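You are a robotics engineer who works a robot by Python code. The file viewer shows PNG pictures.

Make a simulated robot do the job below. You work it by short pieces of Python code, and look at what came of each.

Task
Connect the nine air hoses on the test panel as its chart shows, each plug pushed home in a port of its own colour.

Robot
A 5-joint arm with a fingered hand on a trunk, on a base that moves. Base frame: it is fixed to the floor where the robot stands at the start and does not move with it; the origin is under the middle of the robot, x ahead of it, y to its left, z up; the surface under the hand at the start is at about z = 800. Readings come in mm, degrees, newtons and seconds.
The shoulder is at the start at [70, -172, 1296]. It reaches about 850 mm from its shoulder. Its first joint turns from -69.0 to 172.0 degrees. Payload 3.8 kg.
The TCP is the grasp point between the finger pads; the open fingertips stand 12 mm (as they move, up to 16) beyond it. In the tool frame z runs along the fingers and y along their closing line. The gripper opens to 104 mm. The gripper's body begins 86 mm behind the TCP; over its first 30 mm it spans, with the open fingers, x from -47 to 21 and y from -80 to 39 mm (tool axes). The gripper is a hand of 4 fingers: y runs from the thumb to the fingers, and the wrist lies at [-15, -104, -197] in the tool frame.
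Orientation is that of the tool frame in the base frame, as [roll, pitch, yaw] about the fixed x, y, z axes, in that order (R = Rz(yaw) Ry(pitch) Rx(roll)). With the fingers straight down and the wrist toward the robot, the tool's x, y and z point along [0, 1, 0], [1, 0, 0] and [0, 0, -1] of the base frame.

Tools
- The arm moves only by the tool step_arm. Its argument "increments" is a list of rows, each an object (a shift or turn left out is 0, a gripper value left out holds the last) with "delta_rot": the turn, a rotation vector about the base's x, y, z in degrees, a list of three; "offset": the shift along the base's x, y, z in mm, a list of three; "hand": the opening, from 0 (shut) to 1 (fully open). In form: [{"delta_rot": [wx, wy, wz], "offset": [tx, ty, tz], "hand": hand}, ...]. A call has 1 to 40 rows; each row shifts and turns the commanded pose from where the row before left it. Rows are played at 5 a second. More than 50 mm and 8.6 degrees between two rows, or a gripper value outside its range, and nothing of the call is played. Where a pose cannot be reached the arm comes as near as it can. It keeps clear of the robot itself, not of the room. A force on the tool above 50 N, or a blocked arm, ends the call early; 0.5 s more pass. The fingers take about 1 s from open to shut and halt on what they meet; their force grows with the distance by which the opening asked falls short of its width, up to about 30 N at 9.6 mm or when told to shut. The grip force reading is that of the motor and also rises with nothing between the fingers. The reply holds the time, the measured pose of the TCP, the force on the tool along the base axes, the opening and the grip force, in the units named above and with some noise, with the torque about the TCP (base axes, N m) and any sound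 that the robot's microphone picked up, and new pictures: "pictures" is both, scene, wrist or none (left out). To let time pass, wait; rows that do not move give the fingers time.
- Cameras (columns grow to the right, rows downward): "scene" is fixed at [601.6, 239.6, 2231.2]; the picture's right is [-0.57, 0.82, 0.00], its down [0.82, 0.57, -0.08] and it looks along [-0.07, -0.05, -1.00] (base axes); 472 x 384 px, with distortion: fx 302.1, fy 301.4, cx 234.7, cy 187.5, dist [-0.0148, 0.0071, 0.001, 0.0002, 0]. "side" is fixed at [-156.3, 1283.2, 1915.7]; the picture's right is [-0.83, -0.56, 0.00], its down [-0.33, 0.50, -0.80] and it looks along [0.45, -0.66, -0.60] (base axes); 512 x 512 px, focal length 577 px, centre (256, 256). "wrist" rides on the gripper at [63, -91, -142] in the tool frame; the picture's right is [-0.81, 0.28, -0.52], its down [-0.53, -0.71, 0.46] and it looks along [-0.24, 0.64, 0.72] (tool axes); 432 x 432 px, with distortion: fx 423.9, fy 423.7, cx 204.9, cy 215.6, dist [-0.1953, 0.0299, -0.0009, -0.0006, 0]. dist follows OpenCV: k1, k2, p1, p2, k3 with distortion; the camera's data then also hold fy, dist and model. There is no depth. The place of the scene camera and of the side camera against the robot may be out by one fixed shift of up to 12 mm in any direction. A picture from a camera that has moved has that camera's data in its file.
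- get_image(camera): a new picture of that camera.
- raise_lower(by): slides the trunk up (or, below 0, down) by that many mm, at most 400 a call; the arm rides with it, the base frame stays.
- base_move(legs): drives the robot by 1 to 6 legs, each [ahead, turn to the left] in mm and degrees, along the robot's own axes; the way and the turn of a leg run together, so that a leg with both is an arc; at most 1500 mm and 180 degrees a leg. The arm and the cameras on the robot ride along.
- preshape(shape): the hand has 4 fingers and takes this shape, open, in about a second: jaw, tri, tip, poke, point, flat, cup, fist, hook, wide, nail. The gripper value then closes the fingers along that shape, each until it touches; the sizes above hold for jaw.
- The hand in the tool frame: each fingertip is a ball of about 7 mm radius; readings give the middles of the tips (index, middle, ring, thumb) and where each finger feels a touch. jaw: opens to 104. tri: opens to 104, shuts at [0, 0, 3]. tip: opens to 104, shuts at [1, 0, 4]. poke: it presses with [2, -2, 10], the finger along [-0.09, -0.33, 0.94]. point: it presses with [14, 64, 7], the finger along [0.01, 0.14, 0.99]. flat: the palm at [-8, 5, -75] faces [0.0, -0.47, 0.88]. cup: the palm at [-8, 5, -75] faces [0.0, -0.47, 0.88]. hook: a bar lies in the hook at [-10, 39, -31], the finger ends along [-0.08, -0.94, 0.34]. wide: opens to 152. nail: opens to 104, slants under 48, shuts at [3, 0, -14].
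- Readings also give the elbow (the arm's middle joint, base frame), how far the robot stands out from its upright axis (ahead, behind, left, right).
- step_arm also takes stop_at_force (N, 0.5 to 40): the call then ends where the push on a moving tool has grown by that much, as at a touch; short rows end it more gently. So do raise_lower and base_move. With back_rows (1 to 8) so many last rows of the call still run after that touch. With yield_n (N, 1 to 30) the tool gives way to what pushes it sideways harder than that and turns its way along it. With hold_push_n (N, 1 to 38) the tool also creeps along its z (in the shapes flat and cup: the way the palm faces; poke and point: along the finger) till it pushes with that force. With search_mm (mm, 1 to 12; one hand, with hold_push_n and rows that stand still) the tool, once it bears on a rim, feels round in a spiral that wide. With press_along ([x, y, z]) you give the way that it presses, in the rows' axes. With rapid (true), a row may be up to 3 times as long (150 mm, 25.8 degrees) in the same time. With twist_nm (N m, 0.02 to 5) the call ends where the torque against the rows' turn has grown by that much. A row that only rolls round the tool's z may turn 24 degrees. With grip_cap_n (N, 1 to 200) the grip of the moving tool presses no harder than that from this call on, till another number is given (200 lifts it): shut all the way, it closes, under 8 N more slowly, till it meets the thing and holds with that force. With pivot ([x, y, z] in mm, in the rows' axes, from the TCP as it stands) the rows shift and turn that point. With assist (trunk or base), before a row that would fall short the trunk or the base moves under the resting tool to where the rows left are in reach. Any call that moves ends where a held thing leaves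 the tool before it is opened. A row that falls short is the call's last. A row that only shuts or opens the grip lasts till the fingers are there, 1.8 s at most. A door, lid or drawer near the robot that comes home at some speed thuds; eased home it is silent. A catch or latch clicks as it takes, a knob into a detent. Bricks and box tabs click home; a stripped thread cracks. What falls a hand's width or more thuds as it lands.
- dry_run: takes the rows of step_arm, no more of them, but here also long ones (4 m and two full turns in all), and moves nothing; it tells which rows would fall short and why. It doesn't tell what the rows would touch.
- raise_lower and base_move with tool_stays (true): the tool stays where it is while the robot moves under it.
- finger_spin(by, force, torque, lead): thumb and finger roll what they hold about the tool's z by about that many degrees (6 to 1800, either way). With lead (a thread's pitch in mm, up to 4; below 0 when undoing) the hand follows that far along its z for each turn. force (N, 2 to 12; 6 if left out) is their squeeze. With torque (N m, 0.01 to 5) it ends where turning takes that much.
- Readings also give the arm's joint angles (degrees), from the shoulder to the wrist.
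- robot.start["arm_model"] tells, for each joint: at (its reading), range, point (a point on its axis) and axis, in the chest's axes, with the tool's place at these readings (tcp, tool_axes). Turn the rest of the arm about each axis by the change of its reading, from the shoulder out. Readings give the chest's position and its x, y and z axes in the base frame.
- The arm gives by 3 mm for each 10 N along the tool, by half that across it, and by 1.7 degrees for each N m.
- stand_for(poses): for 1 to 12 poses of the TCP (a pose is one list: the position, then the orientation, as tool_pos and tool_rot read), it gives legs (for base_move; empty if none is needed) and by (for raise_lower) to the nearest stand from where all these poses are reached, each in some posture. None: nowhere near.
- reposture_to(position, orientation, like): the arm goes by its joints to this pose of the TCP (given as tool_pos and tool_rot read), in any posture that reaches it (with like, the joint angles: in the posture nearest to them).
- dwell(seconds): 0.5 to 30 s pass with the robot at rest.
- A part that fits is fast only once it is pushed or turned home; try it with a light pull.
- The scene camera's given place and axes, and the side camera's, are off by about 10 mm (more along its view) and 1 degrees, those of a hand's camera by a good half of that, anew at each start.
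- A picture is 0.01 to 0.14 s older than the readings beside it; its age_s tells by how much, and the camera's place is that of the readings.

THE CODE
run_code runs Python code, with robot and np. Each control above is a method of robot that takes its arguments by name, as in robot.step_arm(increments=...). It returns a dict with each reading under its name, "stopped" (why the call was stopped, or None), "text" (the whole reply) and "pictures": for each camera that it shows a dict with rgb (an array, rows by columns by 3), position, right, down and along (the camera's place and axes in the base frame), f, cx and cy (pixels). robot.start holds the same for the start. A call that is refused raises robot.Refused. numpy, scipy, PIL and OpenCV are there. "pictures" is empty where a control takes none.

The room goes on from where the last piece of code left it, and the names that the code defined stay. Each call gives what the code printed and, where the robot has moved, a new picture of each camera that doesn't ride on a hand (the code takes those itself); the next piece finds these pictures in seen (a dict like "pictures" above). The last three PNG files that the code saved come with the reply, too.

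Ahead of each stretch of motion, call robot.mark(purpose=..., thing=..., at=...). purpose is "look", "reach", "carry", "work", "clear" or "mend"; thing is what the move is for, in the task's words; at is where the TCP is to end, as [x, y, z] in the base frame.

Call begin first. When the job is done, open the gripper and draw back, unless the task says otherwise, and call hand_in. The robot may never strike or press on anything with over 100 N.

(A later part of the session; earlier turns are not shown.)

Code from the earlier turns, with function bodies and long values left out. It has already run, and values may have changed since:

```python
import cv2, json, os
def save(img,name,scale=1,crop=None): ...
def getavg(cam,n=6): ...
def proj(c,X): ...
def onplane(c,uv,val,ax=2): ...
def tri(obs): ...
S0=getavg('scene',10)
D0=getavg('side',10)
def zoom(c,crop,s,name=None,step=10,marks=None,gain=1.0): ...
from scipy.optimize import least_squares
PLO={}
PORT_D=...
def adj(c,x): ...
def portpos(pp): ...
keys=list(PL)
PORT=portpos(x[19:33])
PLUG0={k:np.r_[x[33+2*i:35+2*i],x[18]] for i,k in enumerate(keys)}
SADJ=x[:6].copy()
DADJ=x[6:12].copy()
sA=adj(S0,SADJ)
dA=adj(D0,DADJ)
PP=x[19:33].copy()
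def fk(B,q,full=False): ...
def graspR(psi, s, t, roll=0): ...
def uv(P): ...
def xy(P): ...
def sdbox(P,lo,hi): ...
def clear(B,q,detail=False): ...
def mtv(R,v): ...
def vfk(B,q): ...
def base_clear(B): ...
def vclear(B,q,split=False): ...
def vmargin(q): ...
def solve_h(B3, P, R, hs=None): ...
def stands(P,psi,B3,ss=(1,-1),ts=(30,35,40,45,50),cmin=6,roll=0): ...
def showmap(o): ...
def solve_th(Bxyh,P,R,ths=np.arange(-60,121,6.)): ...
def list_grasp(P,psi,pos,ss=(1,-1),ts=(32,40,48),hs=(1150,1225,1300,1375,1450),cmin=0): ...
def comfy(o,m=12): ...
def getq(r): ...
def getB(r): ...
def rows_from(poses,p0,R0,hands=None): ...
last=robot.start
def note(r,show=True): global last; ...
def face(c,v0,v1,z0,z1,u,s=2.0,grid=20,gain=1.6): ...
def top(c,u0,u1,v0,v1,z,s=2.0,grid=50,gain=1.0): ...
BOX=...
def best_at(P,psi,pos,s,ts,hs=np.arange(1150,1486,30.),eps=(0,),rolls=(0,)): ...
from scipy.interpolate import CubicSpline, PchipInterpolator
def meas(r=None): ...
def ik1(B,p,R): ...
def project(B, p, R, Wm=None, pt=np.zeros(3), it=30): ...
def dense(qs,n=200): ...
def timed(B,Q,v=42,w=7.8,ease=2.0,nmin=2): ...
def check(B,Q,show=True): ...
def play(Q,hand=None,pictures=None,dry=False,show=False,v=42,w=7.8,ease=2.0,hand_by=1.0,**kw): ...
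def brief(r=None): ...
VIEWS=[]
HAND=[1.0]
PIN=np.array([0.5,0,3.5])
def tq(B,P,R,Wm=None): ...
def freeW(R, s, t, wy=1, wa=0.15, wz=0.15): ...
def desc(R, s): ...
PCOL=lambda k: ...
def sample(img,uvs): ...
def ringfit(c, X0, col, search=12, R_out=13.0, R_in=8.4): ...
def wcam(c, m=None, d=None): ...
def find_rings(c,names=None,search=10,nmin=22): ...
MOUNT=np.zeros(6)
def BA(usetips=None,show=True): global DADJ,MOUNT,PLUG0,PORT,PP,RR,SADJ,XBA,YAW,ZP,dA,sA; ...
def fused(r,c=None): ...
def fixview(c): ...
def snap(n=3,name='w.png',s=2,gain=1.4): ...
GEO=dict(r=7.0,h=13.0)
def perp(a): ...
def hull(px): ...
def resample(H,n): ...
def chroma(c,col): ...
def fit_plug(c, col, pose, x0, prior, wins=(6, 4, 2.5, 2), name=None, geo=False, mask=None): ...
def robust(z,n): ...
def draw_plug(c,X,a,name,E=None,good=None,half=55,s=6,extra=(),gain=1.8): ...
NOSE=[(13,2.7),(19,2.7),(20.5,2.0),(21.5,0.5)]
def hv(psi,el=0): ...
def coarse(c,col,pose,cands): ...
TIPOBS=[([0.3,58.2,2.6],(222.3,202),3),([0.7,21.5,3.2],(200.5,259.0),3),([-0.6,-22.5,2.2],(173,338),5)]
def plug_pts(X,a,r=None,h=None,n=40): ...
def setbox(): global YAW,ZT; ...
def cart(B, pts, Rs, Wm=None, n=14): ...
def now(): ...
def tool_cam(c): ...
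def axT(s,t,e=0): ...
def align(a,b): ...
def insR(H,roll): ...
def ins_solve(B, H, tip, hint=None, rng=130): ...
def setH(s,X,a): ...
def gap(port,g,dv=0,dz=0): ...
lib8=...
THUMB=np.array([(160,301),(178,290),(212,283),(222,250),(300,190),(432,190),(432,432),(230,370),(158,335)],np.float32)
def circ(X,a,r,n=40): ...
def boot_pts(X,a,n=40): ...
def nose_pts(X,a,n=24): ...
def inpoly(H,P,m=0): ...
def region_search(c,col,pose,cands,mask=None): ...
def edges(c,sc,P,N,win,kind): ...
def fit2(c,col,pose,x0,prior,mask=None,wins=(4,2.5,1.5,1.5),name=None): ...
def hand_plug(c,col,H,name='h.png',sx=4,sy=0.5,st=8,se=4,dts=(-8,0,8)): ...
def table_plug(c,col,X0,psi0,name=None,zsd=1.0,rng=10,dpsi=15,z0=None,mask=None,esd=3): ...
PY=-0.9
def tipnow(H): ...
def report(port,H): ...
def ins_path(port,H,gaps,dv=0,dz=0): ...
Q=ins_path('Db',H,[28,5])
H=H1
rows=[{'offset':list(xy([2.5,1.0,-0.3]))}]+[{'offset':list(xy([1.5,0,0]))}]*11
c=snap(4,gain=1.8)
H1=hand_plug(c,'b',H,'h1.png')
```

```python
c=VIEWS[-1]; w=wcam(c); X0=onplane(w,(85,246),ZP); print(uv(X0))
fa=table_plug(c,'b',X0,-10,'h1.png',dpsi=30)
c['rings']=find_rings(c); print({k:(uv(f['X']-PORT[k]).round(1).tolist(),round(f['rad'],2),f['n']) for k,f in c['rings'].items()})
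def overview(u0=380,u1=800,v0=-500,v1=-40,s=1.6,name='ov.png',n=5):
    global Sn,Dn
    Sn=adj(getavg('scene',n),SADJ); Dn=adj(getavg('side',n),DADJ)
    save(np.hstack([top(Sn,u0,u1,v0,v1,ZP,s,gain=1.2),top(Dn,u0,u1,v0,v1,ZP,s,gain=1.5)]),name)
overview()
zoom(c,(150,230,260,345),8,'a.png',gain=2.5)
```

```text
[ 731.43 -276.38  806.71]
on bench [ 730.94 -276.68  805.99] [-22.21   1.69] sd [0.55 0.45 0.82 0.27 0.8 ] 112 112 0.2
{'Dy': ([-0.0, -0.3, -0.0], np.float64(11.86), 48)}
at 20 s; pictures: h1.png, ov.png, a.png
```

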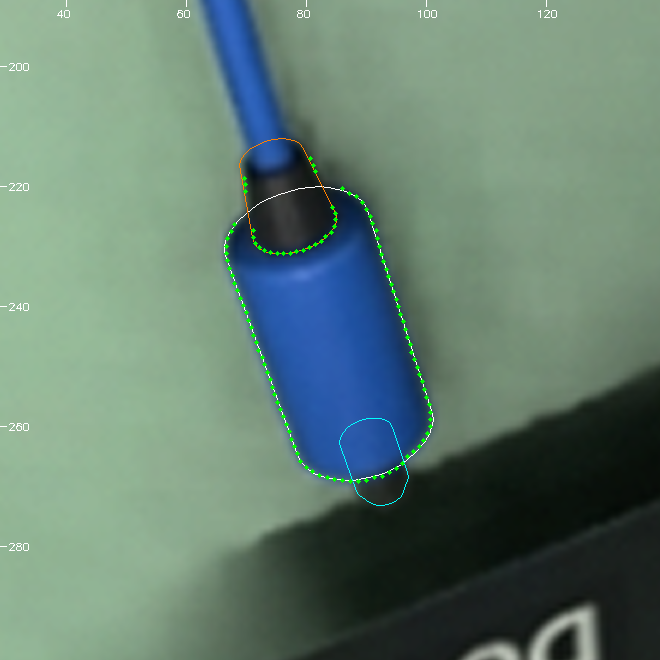

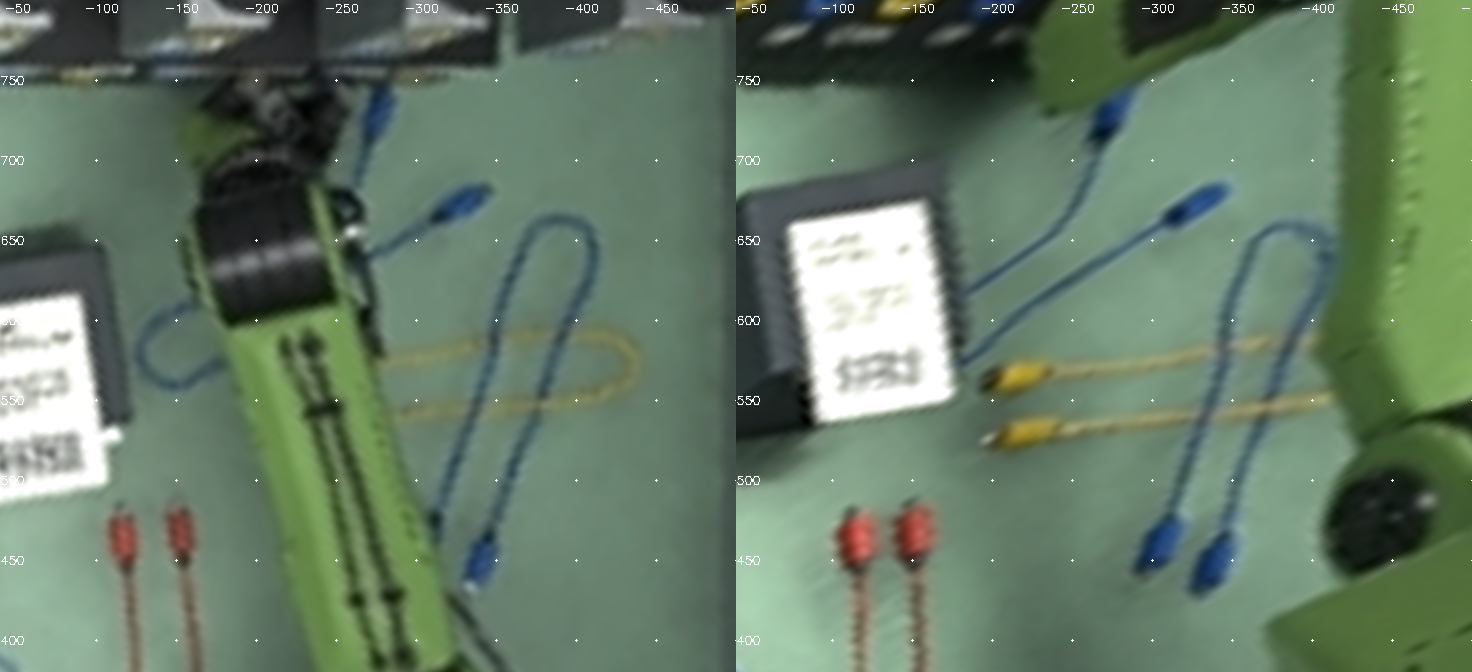

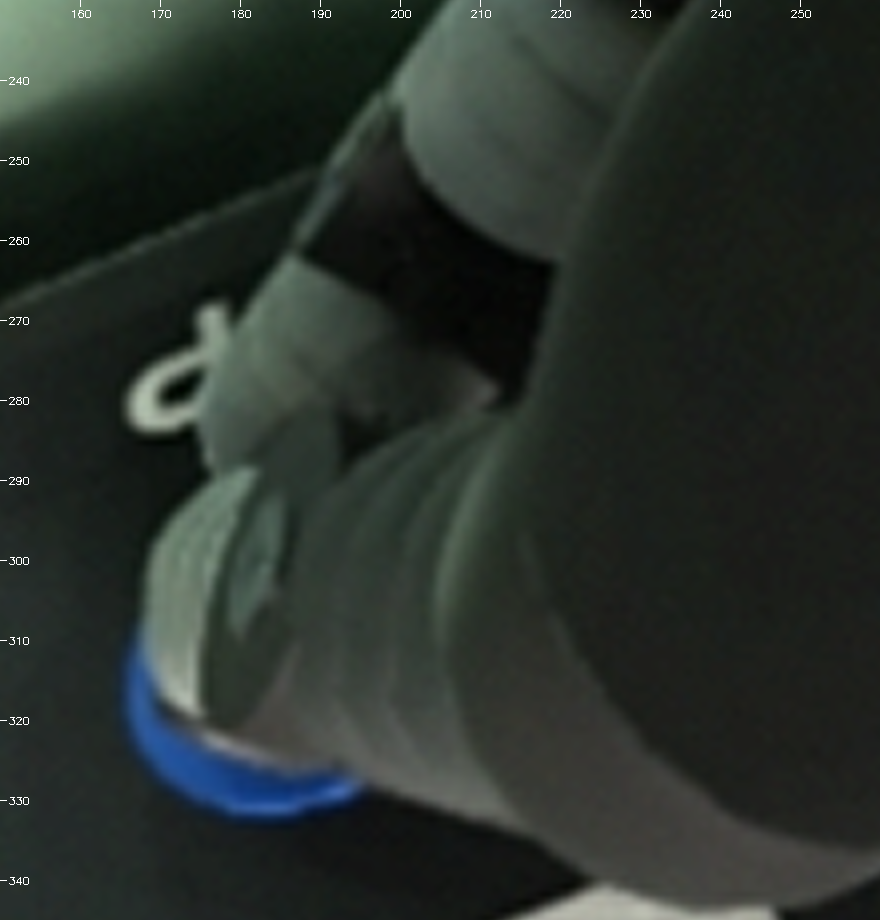

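```python
HANDPTS=np.array([[8,0,-100,16],[-32,0,-100,16],[8,-45,-120,18],[-32,-45,-120,18],[8,22,-85,16],[-32,22,-85,16],[63,-91,-142,20],[30,-80,-148,10],[-15,-60,-140,36],[-5,-42,-75,18],[-2,-30,-35,11],[7,34,-55,10],[4,26,-25,9],[-10,10,-34,9],[-27,8,-40,9],[-29,24,-35.5,9],[-11,26,-32,9],[-30,30,-60,11]],float)
Xa=fa['X']-fa['a']*2; B=getB(last)
print('s+1'); list_grasp(Xa+[0,0,3],fa['x'][3],B[:2],ss=(1,),ts=(40,45,48),hs=(1150,1200,1250,1296,1350,1400),cmin=-3)
print('s-1'); list_grasp(Xa+[0,0,3],fa['x'][3],B[:2],ss=(-1,),ts=(48,54),hs=(1150,1200,1250,1296,1350,1400),cmin=-3)
Xb=xy([673,-328,ZP])
print('b s-1'); list_grasp(Xb+[0,0,3],-63,B[:2],ss=(-1,),ts=(48,54),hs=(1150,1200,1250,1296,1350,1400),cmin=-3)
print('b s+1'); list_grasp(Xb+[0,0,3],-63,B[:2],ss=(1,),ts=(40,46),hs=(1150,1200,1250,1296,1350,1400),cmin=-3)
```

```text
s+1
   s1 t40 th 25 h 1150 q [  -4.   52.  106. -109.  151.] clr hand 8 arm 41 base 91
   s1 t40 th 28 h 1200 q [ -10.   51.  100. -102.  158.] clr hand 8 arm 41 base 84
   s1 t40 th 32 h 1250 q [-15.  50.  93. -94. 164.] clr hand 8 arm 41 base 74
   s1 t45 th 30 h 1200 q [ -16.   54.  102. -100.  168.] clr hand 5 arm 28 base 77
   s1 t45 th 58 h 1400 q [ -30.   42.   54.  -63. -166.] clr hand 5 arm 28 base 19
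   s1 t48 th 53 h 1350 q [ -34.   47.   71.  -74. -164.] clr hand 3 arm 21 base 29
   s1 t48 th 63 h 1400 q [ -33.   41.   51.  -61. -159.] clr hand 3 arm 21 base 11
s-1
   s-1 t48 th 25 h 1296 q [-31.  59.  76.  12.  -1.] clr hand 6 arm 60 base 89
   s-1 t48 th 30 h 1350 q [-28.  52.  62.  20.  -6.] clr hand 7 arm 100 base 77
   s-1 t48 th 37 h 1400 q [-22.  45.  41.  33. -10.] clr hand 7 arm 100 base 62
   s-1 t54 th 20 h 1250 q [-28.  61.  86.   5.  -6.] clr hand 10 arm 38 base 104
   s-1 t54 th 23 h 1296 q [-27.  55.  76.  12. -11.] clr hand 11 arm 65 base 95
   s-1 t54 th 27 h 1350 q [-23.  48.  61.  21. -16.] clr hand 11 arm 87 base 85
   s-1 t54 th 33 h 1400 q [-17.  42.  40.  34. -20.] clr hand 11 arm 87 base 71
b s-1
   s-1 t48 th -33 h 1150 q [ 23. -15.  92. -59. -78.] clr hand 15 arm 3 base 98
   s-1 t48 th 9 h 1200 q [-16.  51. 110. -49.   1.] clr hand 16 arm 42 base 131
   s-1 t48 th 3 h 1250 q [ -6.  34. 100. -42. -20.] clr hand 15 arm 103 base 145
   s-1 t48 th -2 h 1296 q [  0.  23.  89. -35. -34.] clr hand 15 arm 103 base 153
   s-1 t48 th -6 h 1350 q [  6.  16.  74. -24. -43.] clr hand 15 arm 103 base 149
   s-1 t48 th -8 h 1400 q [ 11.  12.  58. -12. -48.] clr hand 15 arm 103 base 148
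   s-1 t54 th 3 h 1150 q [ -5.  42. 115. -56. -18.] clr hand 13 arm 39 base 146
   s-1 t54 th -38 h 1200 q [ 19. -20.  82. -42. -88.] clr hand 13 arm 53 base 80
   s-1 t54 th -13 h 1200 q [  9.  10. 100. -47. -56.] clr hand 13 arm 19 base 148
   s-1 t54 th -18 h 1250 q [ 11.   3.  88. -37. -64.] clr hand 13 arm 67 base 135
   s-1 t54 th -19 h 1296 q [ 11.   1.  78. -28. -65.] clr hand 13 arm 88 base 133
   s-1 t54 th -19 h 1350 q [ 14.   1.  64. -16. -65.] clr hand 13 arm 88 base 132
   s-1 t54 th -19 h 1400 q [ 19.   1.  45.  -2. -66.] clr hand 13 arm 88 base 132
b s+1
   s1 t46 th 37 h 1350 q [  -0.   39.   52.  -96. -170.] clr hand 5 arm 17 base 61
   s1 t46 th 44 h 1400 q [   5.   38.   27.  -79. -167.] clr hand 5 arm 17 base 46
at 20 s; pictures: none, as the robot has not moved
```

```python
lib9=r'''
def check_base(B0,B1,q,show=True):
    Bs=np.array([np.array(B0)+(np.array(B1)-B0)*f for f in np.linspace(0,1,25)]); Q=np.tile(q,(25,1)); ch,ca=vclear(Bs,Q,True); P=uv(vfk(Bs,Q)[0]); d=np.full(25,1e9)
    for k,(lo,hi) in BOX.items(): d=np.minimum(d,sdbox(P,lo,hi))
    if show: print(f'base path: hand {ch.min():.0f} arm {ca.min():.0f} tcp {d.min():.0f} base {base_clear(Bs).min():.0f}',P[[0,-1]].round(0).tolist())
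    return min(ch.min(),d.min()),ca.min()
def stand_th(P,psi,s,t,pos,h,near=None):
    R=graspR(psi,s,t); B,q=solve_th(np.array([[*pos,h]],float),P-R@PIN,R,np.arange(-90,121,3.)); ok=vmargin(q)>2; B,q=B[ok],q[ok]
    i=np.argmin(np.abs(B[:,2]-(getB(last)[2] if near is None else near))); return B[i],q[i]
def turn(d): return note(robot.base_move(legs=[[0,round(float(d),1)]]),False)
'''
exec(lib9)
B,q0,pin,R0,bias=now(); Bg,qg=stand_th(Xa+[0,0,1],fa['x'][3],-1,52,B[:2],B[3]); print(Bg,qg,clear(Bg,qg,True))
Rg=graspR(fa['x'][3],-1,52); qp=tq(Bg,Xa-fa['a']*25+[0,0,45],Rg); print(qp,clear(Bg,qp,True),clear(B,qp,True))
q1=tq(B,pin+xy([-40,-5,10]),R0); q2=(q1+qp)/2; p2,R2=fk(B,q2); print(uv(p2)); q2=tq(B,xy([660,-300,890]),R2)
Q=dense([q0,q1,q2,qp]); a=check(B,Q); b=check_base(B,Bg,qp)
```

```text
[ 109.7    11.5    23.46 1296.2 ] [-28.32  56.22  76.91  11.04  -7.64] {'table_hand': 13, 'wall_arm': 60, 'manifold_hand': 12}
[-47.26  82.59  91.76   0.79  17.26] {'table_hand': 56, 'wall_arm': 37, 'manifold_hand': 25, 'cyl3_hand': 51} {'table_hand': 56, 'wall_arm': -3}
[ 691.96 -375.91  869.17]
path: hand clr 0 (at 0.00) arm -2 tcp 12 joint margin 19; tcp uv [[732, -220, 871], [692, -225, 881], [666, -255, 880], [659, -284, 888], [658, -297, 892], [657, -305, 884], [656, -315, 870], [654, -331, 857]] [ 653. -354.  853.]
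base path: hand 25 arm -1 tcp 41 base 94 [[653.0, -354.0, 853.0], [703.0, -268.0, 853.0]]
at 20 s; pictures: none, as the robot has not moved
```

```python
qp=tq(Bg,Xa-fa['a']*18+[0,0,32],Rg)
q2=tq(B,xy([650,-300,900]),fk(B,q1*0.55+qp*0.45)[1])
Q=dense([q0,q1,q2]); a=check(B,Q); b=check_base(B,Bg,q2)
q3=tq(Bg,xy([700,-262,865]),fk(Bg,q2*0.3+qp*0.7)[1]); Q2=dense([q2,q3,qp]); c_=check(Bg,Q2); print(q2,qp)
if b[0]>12 and b[1]>20 and a[1]>20 and c_[0]>10:
    robot.mark(purpose='mend',thing='fallen blue air hose plug',at=list(Xa.round(0)))
    play(Q,hand=30/104); brief(); turn(Bg[2]-B[2]); brief()
    B,q0,pin,R0,bias=now(); qp=tq(B,Xa-fa['a']*18+[0,0,32],Rg); q3=tq(B,xy([700,-262,865]),fk(B,q0*0.3+qp*0.7)[1]); Q2=dense([q0,q3,qp])
    if check(B,Q2)[0]>8: play(Q2); brief(); c=snap(4,gain=2.0)
```

```text
path: hand clr 0 (at 0.00) arm 47 tcp 12 joint margin 26; tcp uv [[732, -220, 871], [710, -219, 879], [690, -226, 881], [672, -238, 880], [659, -253, 883], [650, -269, 888], [646, -283, 894], [646, -293, 899]] [ 648. -297.  902.]
base path: hand 43 arm 47 tcp 55 base 94 [[648.0, -297.0, 902.0], [690.0, -213.0, 902.0]]
path: hand clr 21 (at 0.89) arm 35 tcp 34 joint margin 25; tcp uv [[690, -213, 902], [687, -236, 898], [688, -252, 891], [691, -260, 882], [695, -262, 872], [701, -258, 864], [707, -259, 855], [711, -263, 847]] [ 710. -270.  840.]
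[-23.72  52.4  116.94 -61.78 -40.4 ] [-39.68  70.98  86.42   6.98   6.81]
t 22.3 tcp uv [ 647.2 -295.6  902. ] B [ 109.7   11.6   14.9 1296.2] q [-24.   52.7 117.1 -61.6 -40.1] F uv [ 0.2 -0.4 -0.6] w 27.2 gf 0.0 bias [-0.5  1.6  0. ] [-0.   0.  -0.1] stopped None
t 23.5 tcp uv [ 689.5 -213.5  901.9] B [ 108.    11.1   23.4 1295.9] q [-23.7  52.4 116.9 -61.8 -40.4] F uv [-0.9  0.1 -0.1] w 27.2 gf 0.0 bias [1.2 0.4 0.7] [ 0.2  0.  -0.1] stopped None
path: hand clr 22 (at 0.90) arm 34 tcp 34 joint margin 25; tcp uv [[688, -214, 901], [686, -237, 898], [687, -252, 891], [690, -260, 882], [695, -262, 873], [700, -259, 864], [707, -259, 856], [711, -264, 848]] [ 710. -270.  840.]
t 26.0 tcp uv [ 710.5 -269.1  840.7] B [ 109.6   11.7   23.4 1295.4] q [-39.3  70.7  86.7   6.5   6.3] F uv [ 0.6  0.7 -0.5] w 27.3 gf 0.1 bias [-0.3 -0.2  0.3] [-0.   0.1  0. ] stopped None
at 26 s; pictures: scene, side, w.png
```

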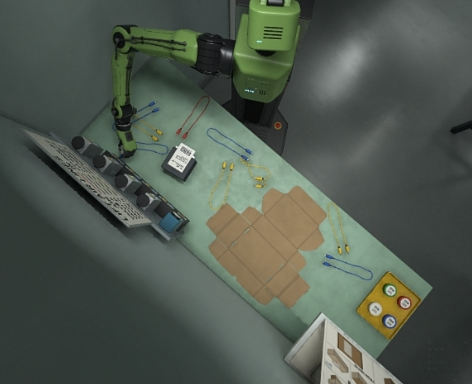

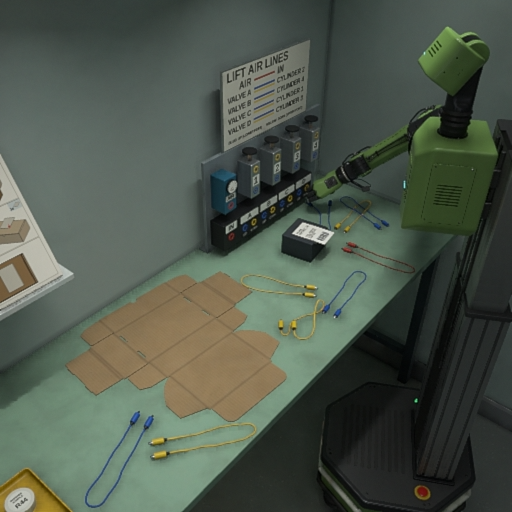

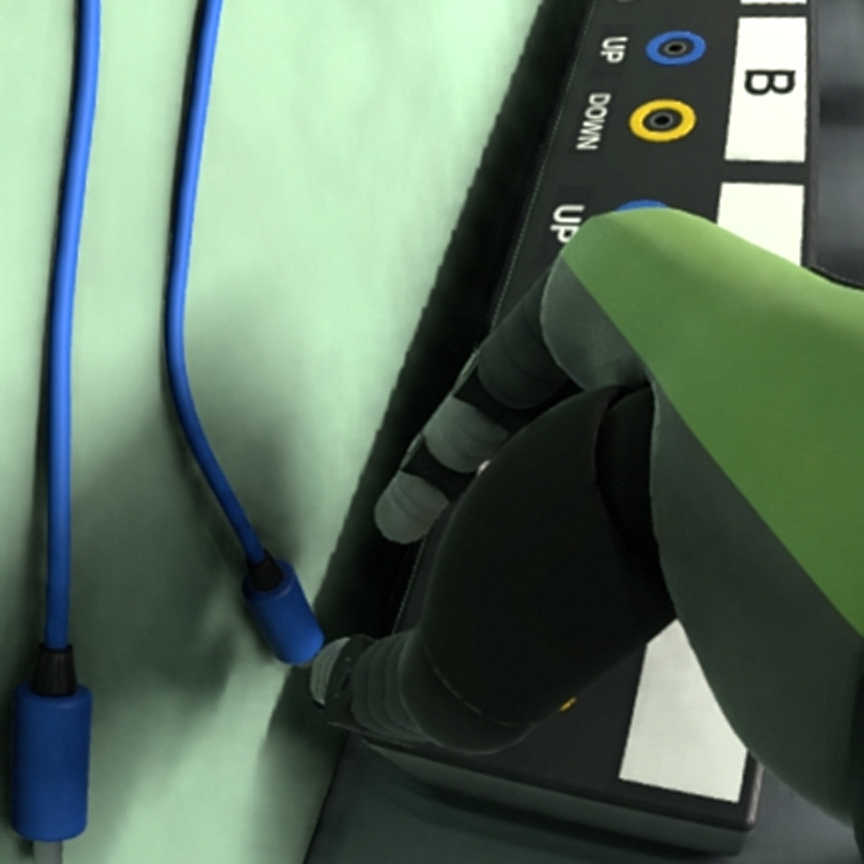

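```python
c=VIEWS[-1]; c['rings']=find_rings(c); print({k:(uv(f['X']-PORT[k]).round(1).tolist(),round(f['rad'],2),f['n']) for k,f in c['rings'].items()})
f=table_plug(c,'b',fa['X'],fa['x'][3],'h1.png',rng=5)
print(tri([(wcam(c),proj(wcam(c),f['X'])),(wcam(VIEWS[-2]),proj(wcam(VIEWS[-2]),fa['X']))]))
def descend(f,s,t,back=2.0,dz=4.5,w=28,via=14):
    B,q0,pin,R0,bias=now(); a=hv(f['x'][3]); Xg=np.r_[(f['X']-a*back)[:2],ZP]-bias; Rg=graspR(f['x'][3],s,t)
    qg,Rg=project(B,Xg+[0,0,1],Rg,freeW(Rg,s,t,1,0.01,0.08),PIN); print('pinch pose',desc(Rg,s),qg,clear(B,qg,True))
    Q=cart(B,[pin,Xg-a*2+[0,0,via+dz],Xg+[0,0,dz]],[R0,Rg,Rg]); Q[0]=q0; check(B,Q); return Q
Q=descend(f,-1,52); r=play(Q,hand=28/104,v=16); brief()
r=note(robot.step_arm(increments=[{}]*4,hold_push_n=4,press_along=[0,0,-1])); brief(); print('pinch',now()[2]+now()[4]); c=snap(3,gain=2.0)
```

```text
{'Bb': ([0.0, 2.0, 0.8], np.float64(12.15), 35), 'By': ([-0.0, 2.1, 0.8], np.float64(12.07), 44)}
on bench [ 731.3  -275.41  806.17] [-23.51   2.4 ] sd [1.12 0.17 0.63 0.56 0.49] 109 109 0.32
(array([ 699.45, -345.94,  807.19]), [array([0.2, 0.4]), array([ 0.1, -0.4])])
pinch pose [-23.5  51.3  -0. ] [-28.34  56.46  78.12   8.89  -6.39] {'table_hand': 14, 'wall_arm': 59, 'manifold_hand': 10}
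path: hand clr 10 (at 0.88) arm 35 tcp 14 joint margin 27; tcp uv [[711, -269, 840], [715, -270, 838], [719, -271, 836], [722, -272, 833], [725, -273, 830], [726, -273, 826], [727, -274, 823], [727, -274, 818]] [ 727. -274.  814.]
t 27.2 tcp uv [ 727.8 -274.3  813.2] B [ 109.4   11.6   23.4 1295.4] q [-28.9  57.5  78.6   8.8  -5. ] F uv [-0.4 -0.1 -0.5] w 26.4 gf 0.1 bias [ 0.   0.5 -0.6] [ 0. -0. -0.] stopped None
time_s: 28.5
tool_pos: [695.5, -343.6, 809.9]
tool_rot: [179.7, 50.9, 156.4]
ft_force: [-0.1, -0.1, 3.3]
mean force: [-0.14, -0.11, 1.11]
ft_torque: [0.0, 0.01, -0.02]
gripper_width: 26.5
grasp_force: 0.1
shape: tip
fingertips: [[-0.1, 20.8, 4.3], [-8.2, -3.9, -47.2], [-25.0, -7.2, -54.4], [-1.0, -21.8, 2.5]]
touch: [[3.2, 22.6, 13.2], -, -, [3.4, -25.8, 11.9]]
joint angles: [-28.6, 56.7, 0.0, 78.0, 0.0, 9.3, -5.9]
elbow: [292.1, -400.7, 1119.3]
out of reach, approached as far as the arm can: row 4 (row 4: the arm can't take that pose from this posture; short by 0.0 mm and 0.0 degrees)
joints allow a turn about the tool's z of: [0.0, 0.0]
trunk travel left (down, up): [-749.0, 191.0]
robot x, y, heading: [106.0, 8.1, 23.4]
stands out: [424.0, 272.0, 309.0, 588.0]
chest position: [108.3, 12.4, 1294.7]
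chest axes: [[0.9179, 0.3969, 0.0003], [-0.3969, 0.9179, -0.0001], [-0.0004, 0.0, 1.0]]
t 28.5 tcp uv [ 725.7 -274.   809.9] B [ 108.3   12.4   23.4 1294.7] q [-28.6  56.7  78.    9.3  -5.9] F uv [-0.1 -0.1  3.3] w 26.5 gf 0.1 bias [0.9 0.4 0.6] [0.1 0.1 0. ] stopped None
pinch [ 697.43 -344.68  807.12]
at 29 s; pictures: scene, side, h1.png, w.png
```

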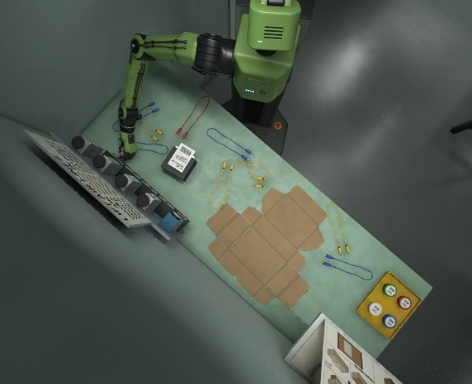

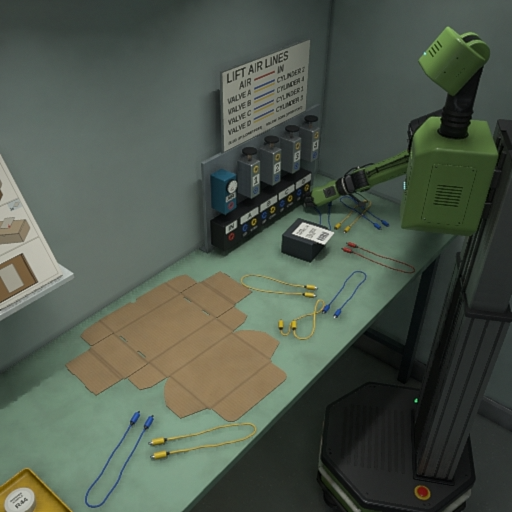

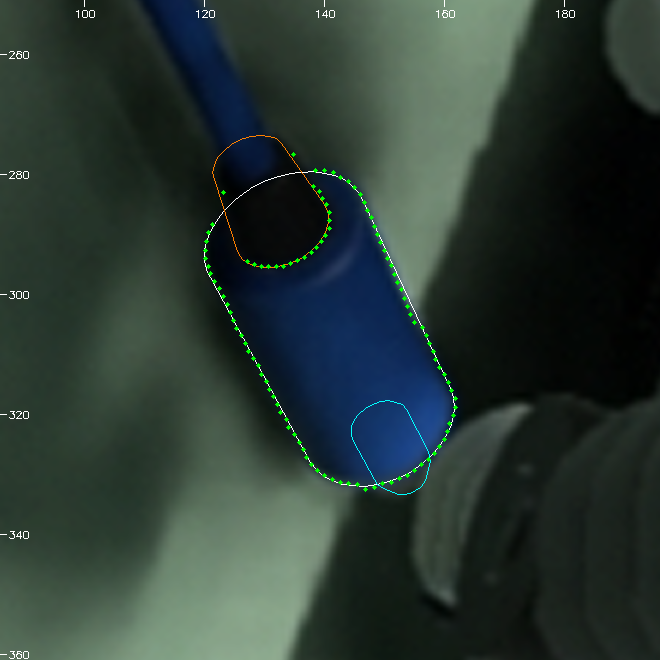

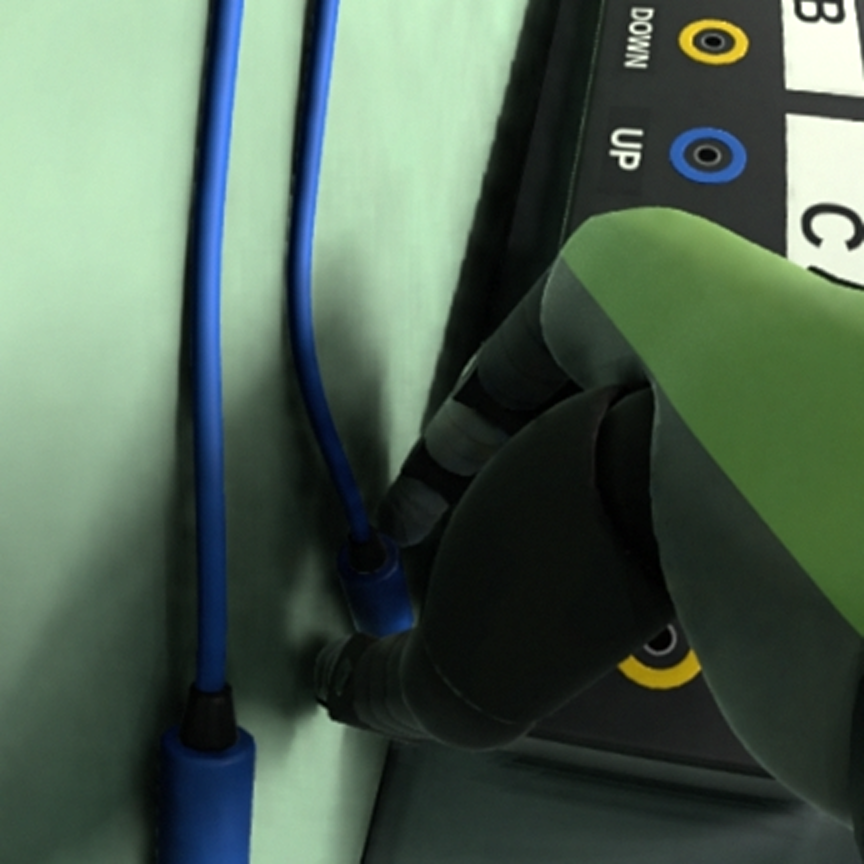

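```python
r=note(robot.step_arm(increments=[{'hand':0.0}],hold_push_n=4,press_along=[0,0,-1])); HAND[0]=0; brief()
c=snap(4,gain=2.4); H=setH(-1,[-1,-0.9,6],c['R'].T@hv(-23.5)); H=hand_plug(c,'b',H,'h1.png')
def seat(H,r=None):
    r=r or last; ft=np.array(r['fingertips']); m=(ft[0]+ft[3])/2; d=H['X']-m; dn=np.cross(H['a'],[0,1,0]); dn*=np.sign(dn[2])
    print('plug centre from the tips middle: along %.1f, outward %.1f; tips apart %.1f'%(d@H['a'],d@dn,np.linalg.norm(ft[0]-ft[3])),'w',r['gripper_width'],'gf',r['grasp_force'],r.get('touch'))
seat(H)
```

```text
time_s: 29.6
tool_pos: [695.2, -343.6, 811.4]
tool_rot: [179.5, 51.1, 156.4]
ft_force: [1.4, 2.2, 4.4]
ft_torque: [0.07, -0.06, 0.0]
gripper_width: 4.8
grasp_force: 30.0
shape: tip
fingertips: [[1.3, 12.5, 5.0], [-8.2, -3.9, -47.2], [-25.2, -6.1, -55.8], [-0.2, -13.4, 3.4]]
touch: [[0.7, 9.5, 7.2], -, -, [0.0, -7.0, 4.0]]
joint angles: [-28.5, 56.6, 0.0, 77.9, 0.0, 9.7, -6.0]
elbow: [295.8, -402.9, 1118.9]
joints allow a turn about the tool's z of: [0.0, 0.0]
trunk travel left (down, up): [-749.0, 191.0]
robot x, y, heading: [106.0, 8.1, 23.4]
stands out: [424.0, 272.0, 309.0, 581.0]
chest position: [108.3, 12.7, 1294.7]
chest axes: [[0.9178, 0.3971, 0.0002], [-0.3971, 0.9178, -0.0004], [-0.0004, 0.0003, 1.0]]
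t 29.6 tcp uv [ 725.5 -274.   811.4] B [ 108.3   12.7   23.4 1294.7] q [-28.5  56.6  77.9   9.7  -6. ] F uv [1.2 2.3 4.4] w 4.8 gf 30.0 bias [ 0.1 -1.3  1.8] [-0.1  0.  -0. ] stopped None
Traceback (most recent call last):
  File "code38", line 3, in <module>
    c=snap(4,gain=2.4); H=setH(-1,[-1,-0.9,6],c['R'].T@hv(-23.5)); H=hand_plug(c,'b',H,'h1.png')
                                                                     ~~~~~~~~~^^^^^^^^^^^^^^^^^^
TypeError: 'NoneType' object is not subscriptable
at 30 s; pictures: scene, side, w.png
```

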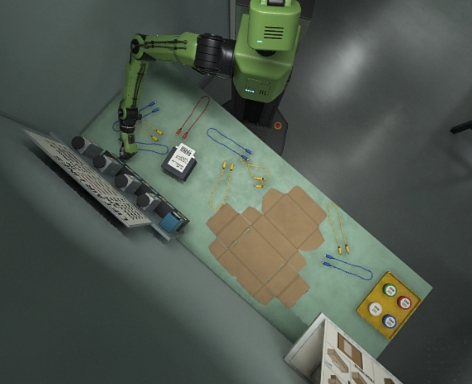

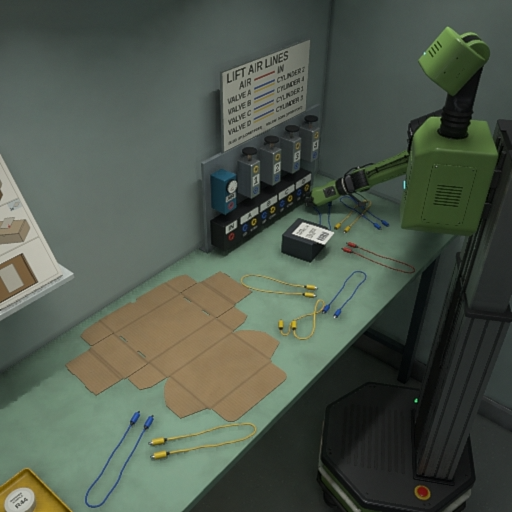

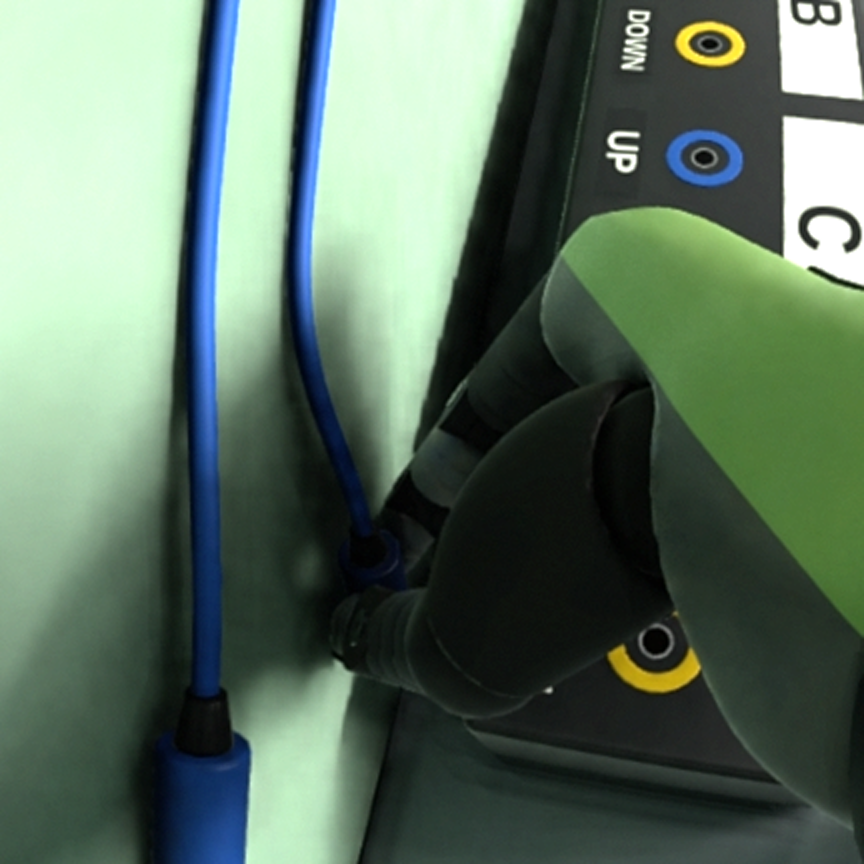

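```python
def seat(H,r=None):
    r=r or last; ft=np.array(r['fingertips']); m=(ft[0]+ft[3])/2; d=H['X']-m; dn=np.cross(H['a'],[0,1,0]); dn*=np.sign(dn[2])
    print('plug centre from the tips middle: along %.1f, outward %.1f; tips apart %.1f'%(d@H['a'],d@dn,np.linalg.norm(ft[0]-ft[3])),'w',r['gripper_width'],'gf',r['grasp_force'],r.get('touch'))
c=VIEWS[-1]; H=setH(-1,c['R'].T@(np.r_[f['X'][:2],ZP]-c['p']),c['R'].T@hv(-23.5)); print(H); H['X'][1]=-0.7
for v in VIEWS[-3:]: v['rings']=find_rings(v)
BA(TIPOBS); setbox()
B,q0,pin,R0,bias=now()
o=ins_solve(B,H,gap('Db',45)); print(o); ro,qi=o[0]; print(clear(B,qi,True),clear(B,ins_solve(B,H,gap('Db',-8))[0][1],True))
q1=tq(B,pin+xy([-10,2,16]),R0); q2=tq(B,xy([680,-258,862]),fk(B,q1*0.6+qi*0.4)[1])
Q=dense([q0,q1,q2,qi]); check(B,Q)
```

```text
{'s': -1, 'X': array([-0.16,  0.41,  7.41]), 'a': array([-0.63, -0.01,  0.78]), 't': np.float64(51.08891988516976), 'e': np.float64(-0.3262818985931129)}
cost 36.572542749269594 
mount [ -4.94  -3.4  -11.73   0.26  -0.01  -0.17] [0.87 0.97 1.47 0.15 0.17 0.17] 
plug z 808.3067350102222 1.8675846576426889 ring 11.834842523977569 
panel [  -5.63  743.56  140.17  870.34   66.72   99.77   45.93  743.35   20.66  109.86  987.23 1062.93  140.06  986.97] 
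 sd [0.17 0.81 2.47 0.96 0.54 0.32 0.32 1.08 2.18 0.44 1.08 1.2  2.37 1.2 ] 
 [  4.37  -6.34 -11.22   0.53  -0.06   0.84] [ 1.76  2.96  5.39 -0.52  0.29  0.14] 
views [[ 0.16  0.02 -0.11 -0.    0.01 -0.01]
 [-0.08  0.25 -0.03  0.01  0.01  0.04]
 [ 0.02  0.24 -0.06 -0.02  0.    0.02]
 [-0.13 -0.18  0.08 -0.    0.    0.  ]
 [ 0.12 -0.08  0.4  -0.02 -0.01  0.01]
 [-0.3   0.13 -0.41  0.01  0.   -0.01]
 [-0.03  0.06  0.01 -0.   -0.   -0.  ]
 [ 0.09 -0.04 -0.1  -0.01  0.01 -0.01]
 [ 0.03 -0.23  0.55  0.07 -0.01  0.  ]
 [ 0.08 -0.17 -0.19 -0.    0.01 -0.01]]
[(np.float64(-68.81037973144315), array([-19.34,  42.55, 113.46, -73.46, -82.19]))]
{'table_hand': 39, 'printer_hand': 38} {'wall_arm': 36, 'manifold_hand': 19, 'cyl3_hand': 47}
path: hand clr 11 (at 0.00) arm 36 tcp 8 joint margin 26; tcp uv [[725, -272, 810], [717, -274, 824], [708, -252, 833], [693, -239, 846], [679, -251, 862], [675, -277, 873], [669, -286, 880], [666, -270, 878]] [ 671. -221.  871.]
at 30 s; pictures: none, as the robot has not moved
```

```python
lib10=r'''
def pinch_of(B,q):
    p,R=fk(B,q); return p+R@PIN
def cart2(B,q0,q1,via=(),n=24,wt=None,wvia=None):
    # pinch point along a smooth curve through via; wrist joints blend from q0 to q1 (between the fractions wt)
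    pts=np.array([pinch_of(B,q0),*via,pinch_of(B,q1)]); d=np.r_[0,np.cumsum(np.linalg.norm(np.diff(pts,axis=0),axis=1)+1e-3)]; d/=d[-1]; tt=np.linspace(0,1,n)
    Pp=PchipInterpolator(d,pts)(tt) if len(pts)>2 else pts[0]+np.outer(tt,pts[1]-pts[0]); a,b=wt or (0,1); s=np.clip((tt-a)/(b-a),0,1)
    if wt: s=0.5*s+0.5*s*s*(3-2*s)
    out=[]; q=np.array(q0,float); Bn=np.tile(B,(4,1))
    for P,si in zip(Pp,s):
        q=q.copy(); q[3:]=q0[3:]+(q1[3:]-q0[3:])*si
        if wvia is not None: q[3:]+=np.array(wvia)*np.sin(np.pi*si)
        for it in range(40):
            Qs=np.tile(q,(4,1)); Qs[1,0]+=.1; Qs[2,1]+=.1; Qs[3,2]+=.1; p,R,_=vfk(Bn,Qs); p=p+R@PIN; e=P-p[0]
            if np.linalg.norm(e)<0.02: break
            J=(p[1:]-p[0]).T/.1; dq=np.linalg.solve(J.T@J+0.01*np.eye(3),J.T@e); q[:3]+=dq*min(1,8/np.abs(dq).max())
        if np.linalg.norm(e)>1: return None
        out.append(q)
    out=np.array(out)
    if np.abs(out[-1]-q1).max()>1: return None
    return CubicSpline(tt,out)(np.linspace(0,1,160))
'''
exec(lib10)
src=BA.__code__
import inspect
def BA(usetips=None,show=True,maxv=22):
    global SADJ,DADJ,MOUNT,PORT,PLUG0,ZP,XBA,sA,dA,RR,PP
    Vs=[c for c in VIEWS if c.get('rings') or c.get('pl')]; nk=len(keys); o=34+2*nk
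    if len(Vs)>maxv: Vs=Vs[:4]+[Vs[i] for i in np.linspace(4,len(Vs)-1,maxv-4).round().astype(int)]
    def res(x):
        s=adj(S0,x[:6]);d=adj(D0,x[6:12]);zt=x[18];pp=portpos(x[19:33]); r=[x[:3]/12,x[3:6]/0.8,x[6:9]/12,x[9:12]/0.8,x[12:15]/6,x[15:18]/0.6,[(zt-806.8)/0.4,(x[26]-x[20])/1]]
        X=np.c_[x[34:o].reshape(-1,2),np.full(nk,zt)]; wS=np.array([0.4 if k!='r_b' else 3 for k in keys])[:,None]
        r+=[((proj(s,X)-np.array([PLO[k][0] for k in keys]))/wS).ravel(),((proj(d,X)-np.array([PLO[k][1] for k in keys]))/0.5).ravel()]
        r.append(((proj(d,np.array([pp[k] for k in PORT_D]))-np.array(list(PORT_D.values())))/0.3).ravel())
        for i,c in enumerate(Vs):
            dd=x[o+6*i:o+6*i+6]; w=wcam(c,x[12:18],dd); r+=[dd[:3]/0.6,dd[3:]/0.12]; rg=c.get('rings',{})
            if rg:
                Xp=np.array([pp[k] for k in rg]); wt=np.array([1 if f['n']>38 else 2.5 for f in rg.values()])
                r.append(((proj(w,Xp)-np.array([f['px'] for f in rg.values()]))/(0.4*wt[:,None])).ravel()); r.append((x[33]/np.linalg.norm(Xp-w['position'],axis=1)-np.array([f['ang'] for f in rg.values()]))*424/(0.3*wt))
            for k,px in c.get('pl',{}).items(): r.append((proj(w,X[keys.index(k)])-px)/0.8)
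        c=VIEWS[0]; w=wcam(c,x[12:18])
        for Xt,px,sg in TIPOBS: r.append((proj(w,c['p']+c['R']@np.array(Xt))-px)/sg)
        return np.concatenate(r)
    x0=np.r_[SADJ,DADJ,MOUNT,ZP,PP,RR,np.array([PLUG0[k][:2] for k in keys]).ravel(),np.zeros(6*len(Vs))]
    sol=least_squares(res,x0,loss='soft_l1',x_scale='jac',max_nfev=12); x=sol.x; sd=np.sqrt(np.diag(np.linalg.inv(sol.jac.T@sol.jac)))
    SADJ,DADJ,MOUNT,ZP,PP,RR=x[:6],x[6:12],x[12:18],x[18],x[19:33],x[33]; PORT=portpos(PP); sA=adj(S0,SADJ); dA=adj(D0,DADJ)
    PLUG0={k:np.r_[x[34+2*i:36+2*i],ZP] for i,k in enumerate(keys)}; setbox()
    if show: print('cost %.1f'%sol.cost,'mount',MOUNT,sd[12:18],'plug z %.1f ring %.2f'%(ZP,RR),'\npanel',PP,'\n sd',sd[19:33],'views rms',x[o:].reshape(-1,6).std(0))
BA()
(ro,qi),=ins_solve(B,H,gap('Db',45))
Q=cart2(B,q0,qi,[pin+xy([-12,3,16]),xy([682,-250,858])],wt=(0.1,1)); cl=check(B,Q)
if cl[0]>5 and cl[1]>20:
    robot.mark(purpose='carry',thing='blue air hose plug to valve D blue port',at=list(gap('Db',30).round(0)))
    play(Q,v=30,grip_cap_n=15); brief(); c=snap(4,gain=1.8); c['rings']=find_rings(c); print({k:(uv(f['X']-PORT[k]).round(1).tolist(),round(f['rad'],2),f['n']) for k,f in c['rings'].items()})
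    H=hand_plug(c,'b',H,'h1.png'); seat(H); report('Db',H)
```

```text
cost 35.2 mount [ -4.91  -3.31 -11.37   0.25  -0.02  -0.17] [0.87 0.95 1.4  0.15 0.17 0.17] plug z 806.9 ring 11.83 
panel [  -5.64  743.77  140.38  870.06   66.74   99.83   45.98  743.45   20.81  109.9   987.01 1062.66  140.25  986.73] 
 sd [0.17 0.78 2.48 0.89 0.54 0.31 0.31 1.08 2.19 0.44 1.04 1.15 2.39 1.15] views rms [0.12 0.15 0.26 0.02 0.01 0.02]
path: hand clr 11 (at 0.00) arm 36 tcp 10 joint margin 26; tcp uv [[725, -272, 810], [718, -271, 820], [710, -268, 830], [700, -264, 839], [690, -259, 847], [683, -253, 855], [678, -245, 861], [674, -234, 867]] [ 672. -221.  871.]
t 32.9 tcp uv [ 672.2 -224.1  871.9] B [ 108.5   11.9   23.4 1294.8] q [-19.3  42.5 113.2 -73.3 -82.1] F uv [-0.6 -0.1 -0.5] w 6.5 gf 6.8 bias [ 0.1 -1.3  1.5] [-0.1  0.  -0.1] stopped None
{'Cy': ([0.0, 0.4, -0.0], np.float64(11.69), 39), 'Db': ([-0.0, 0.2, -0.1], np.float64(11.7), 32), 'Dy': ([0.0, -0.0, -0.2], np.float64(11.8), 48)}
in hand [ 1.3  -0.62  5.6  51.77 -4.52] sd [0.3  0.46 0.7  0.84 1.39] 55 55 0.22
plug centre from the tips middle: along 0.9, outward 1.1; tips apart 23.4 w 6.5 gf 6.8 [[0.5, 6.4, 4.5], None, None, [0.7, -6.8, 2.9]]
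nose-port uv [-46.9  -3.1   1.6] axis off deg [-2.3  3.7]
at 33 s; pictures: scene, side, w.png, h1.png
```

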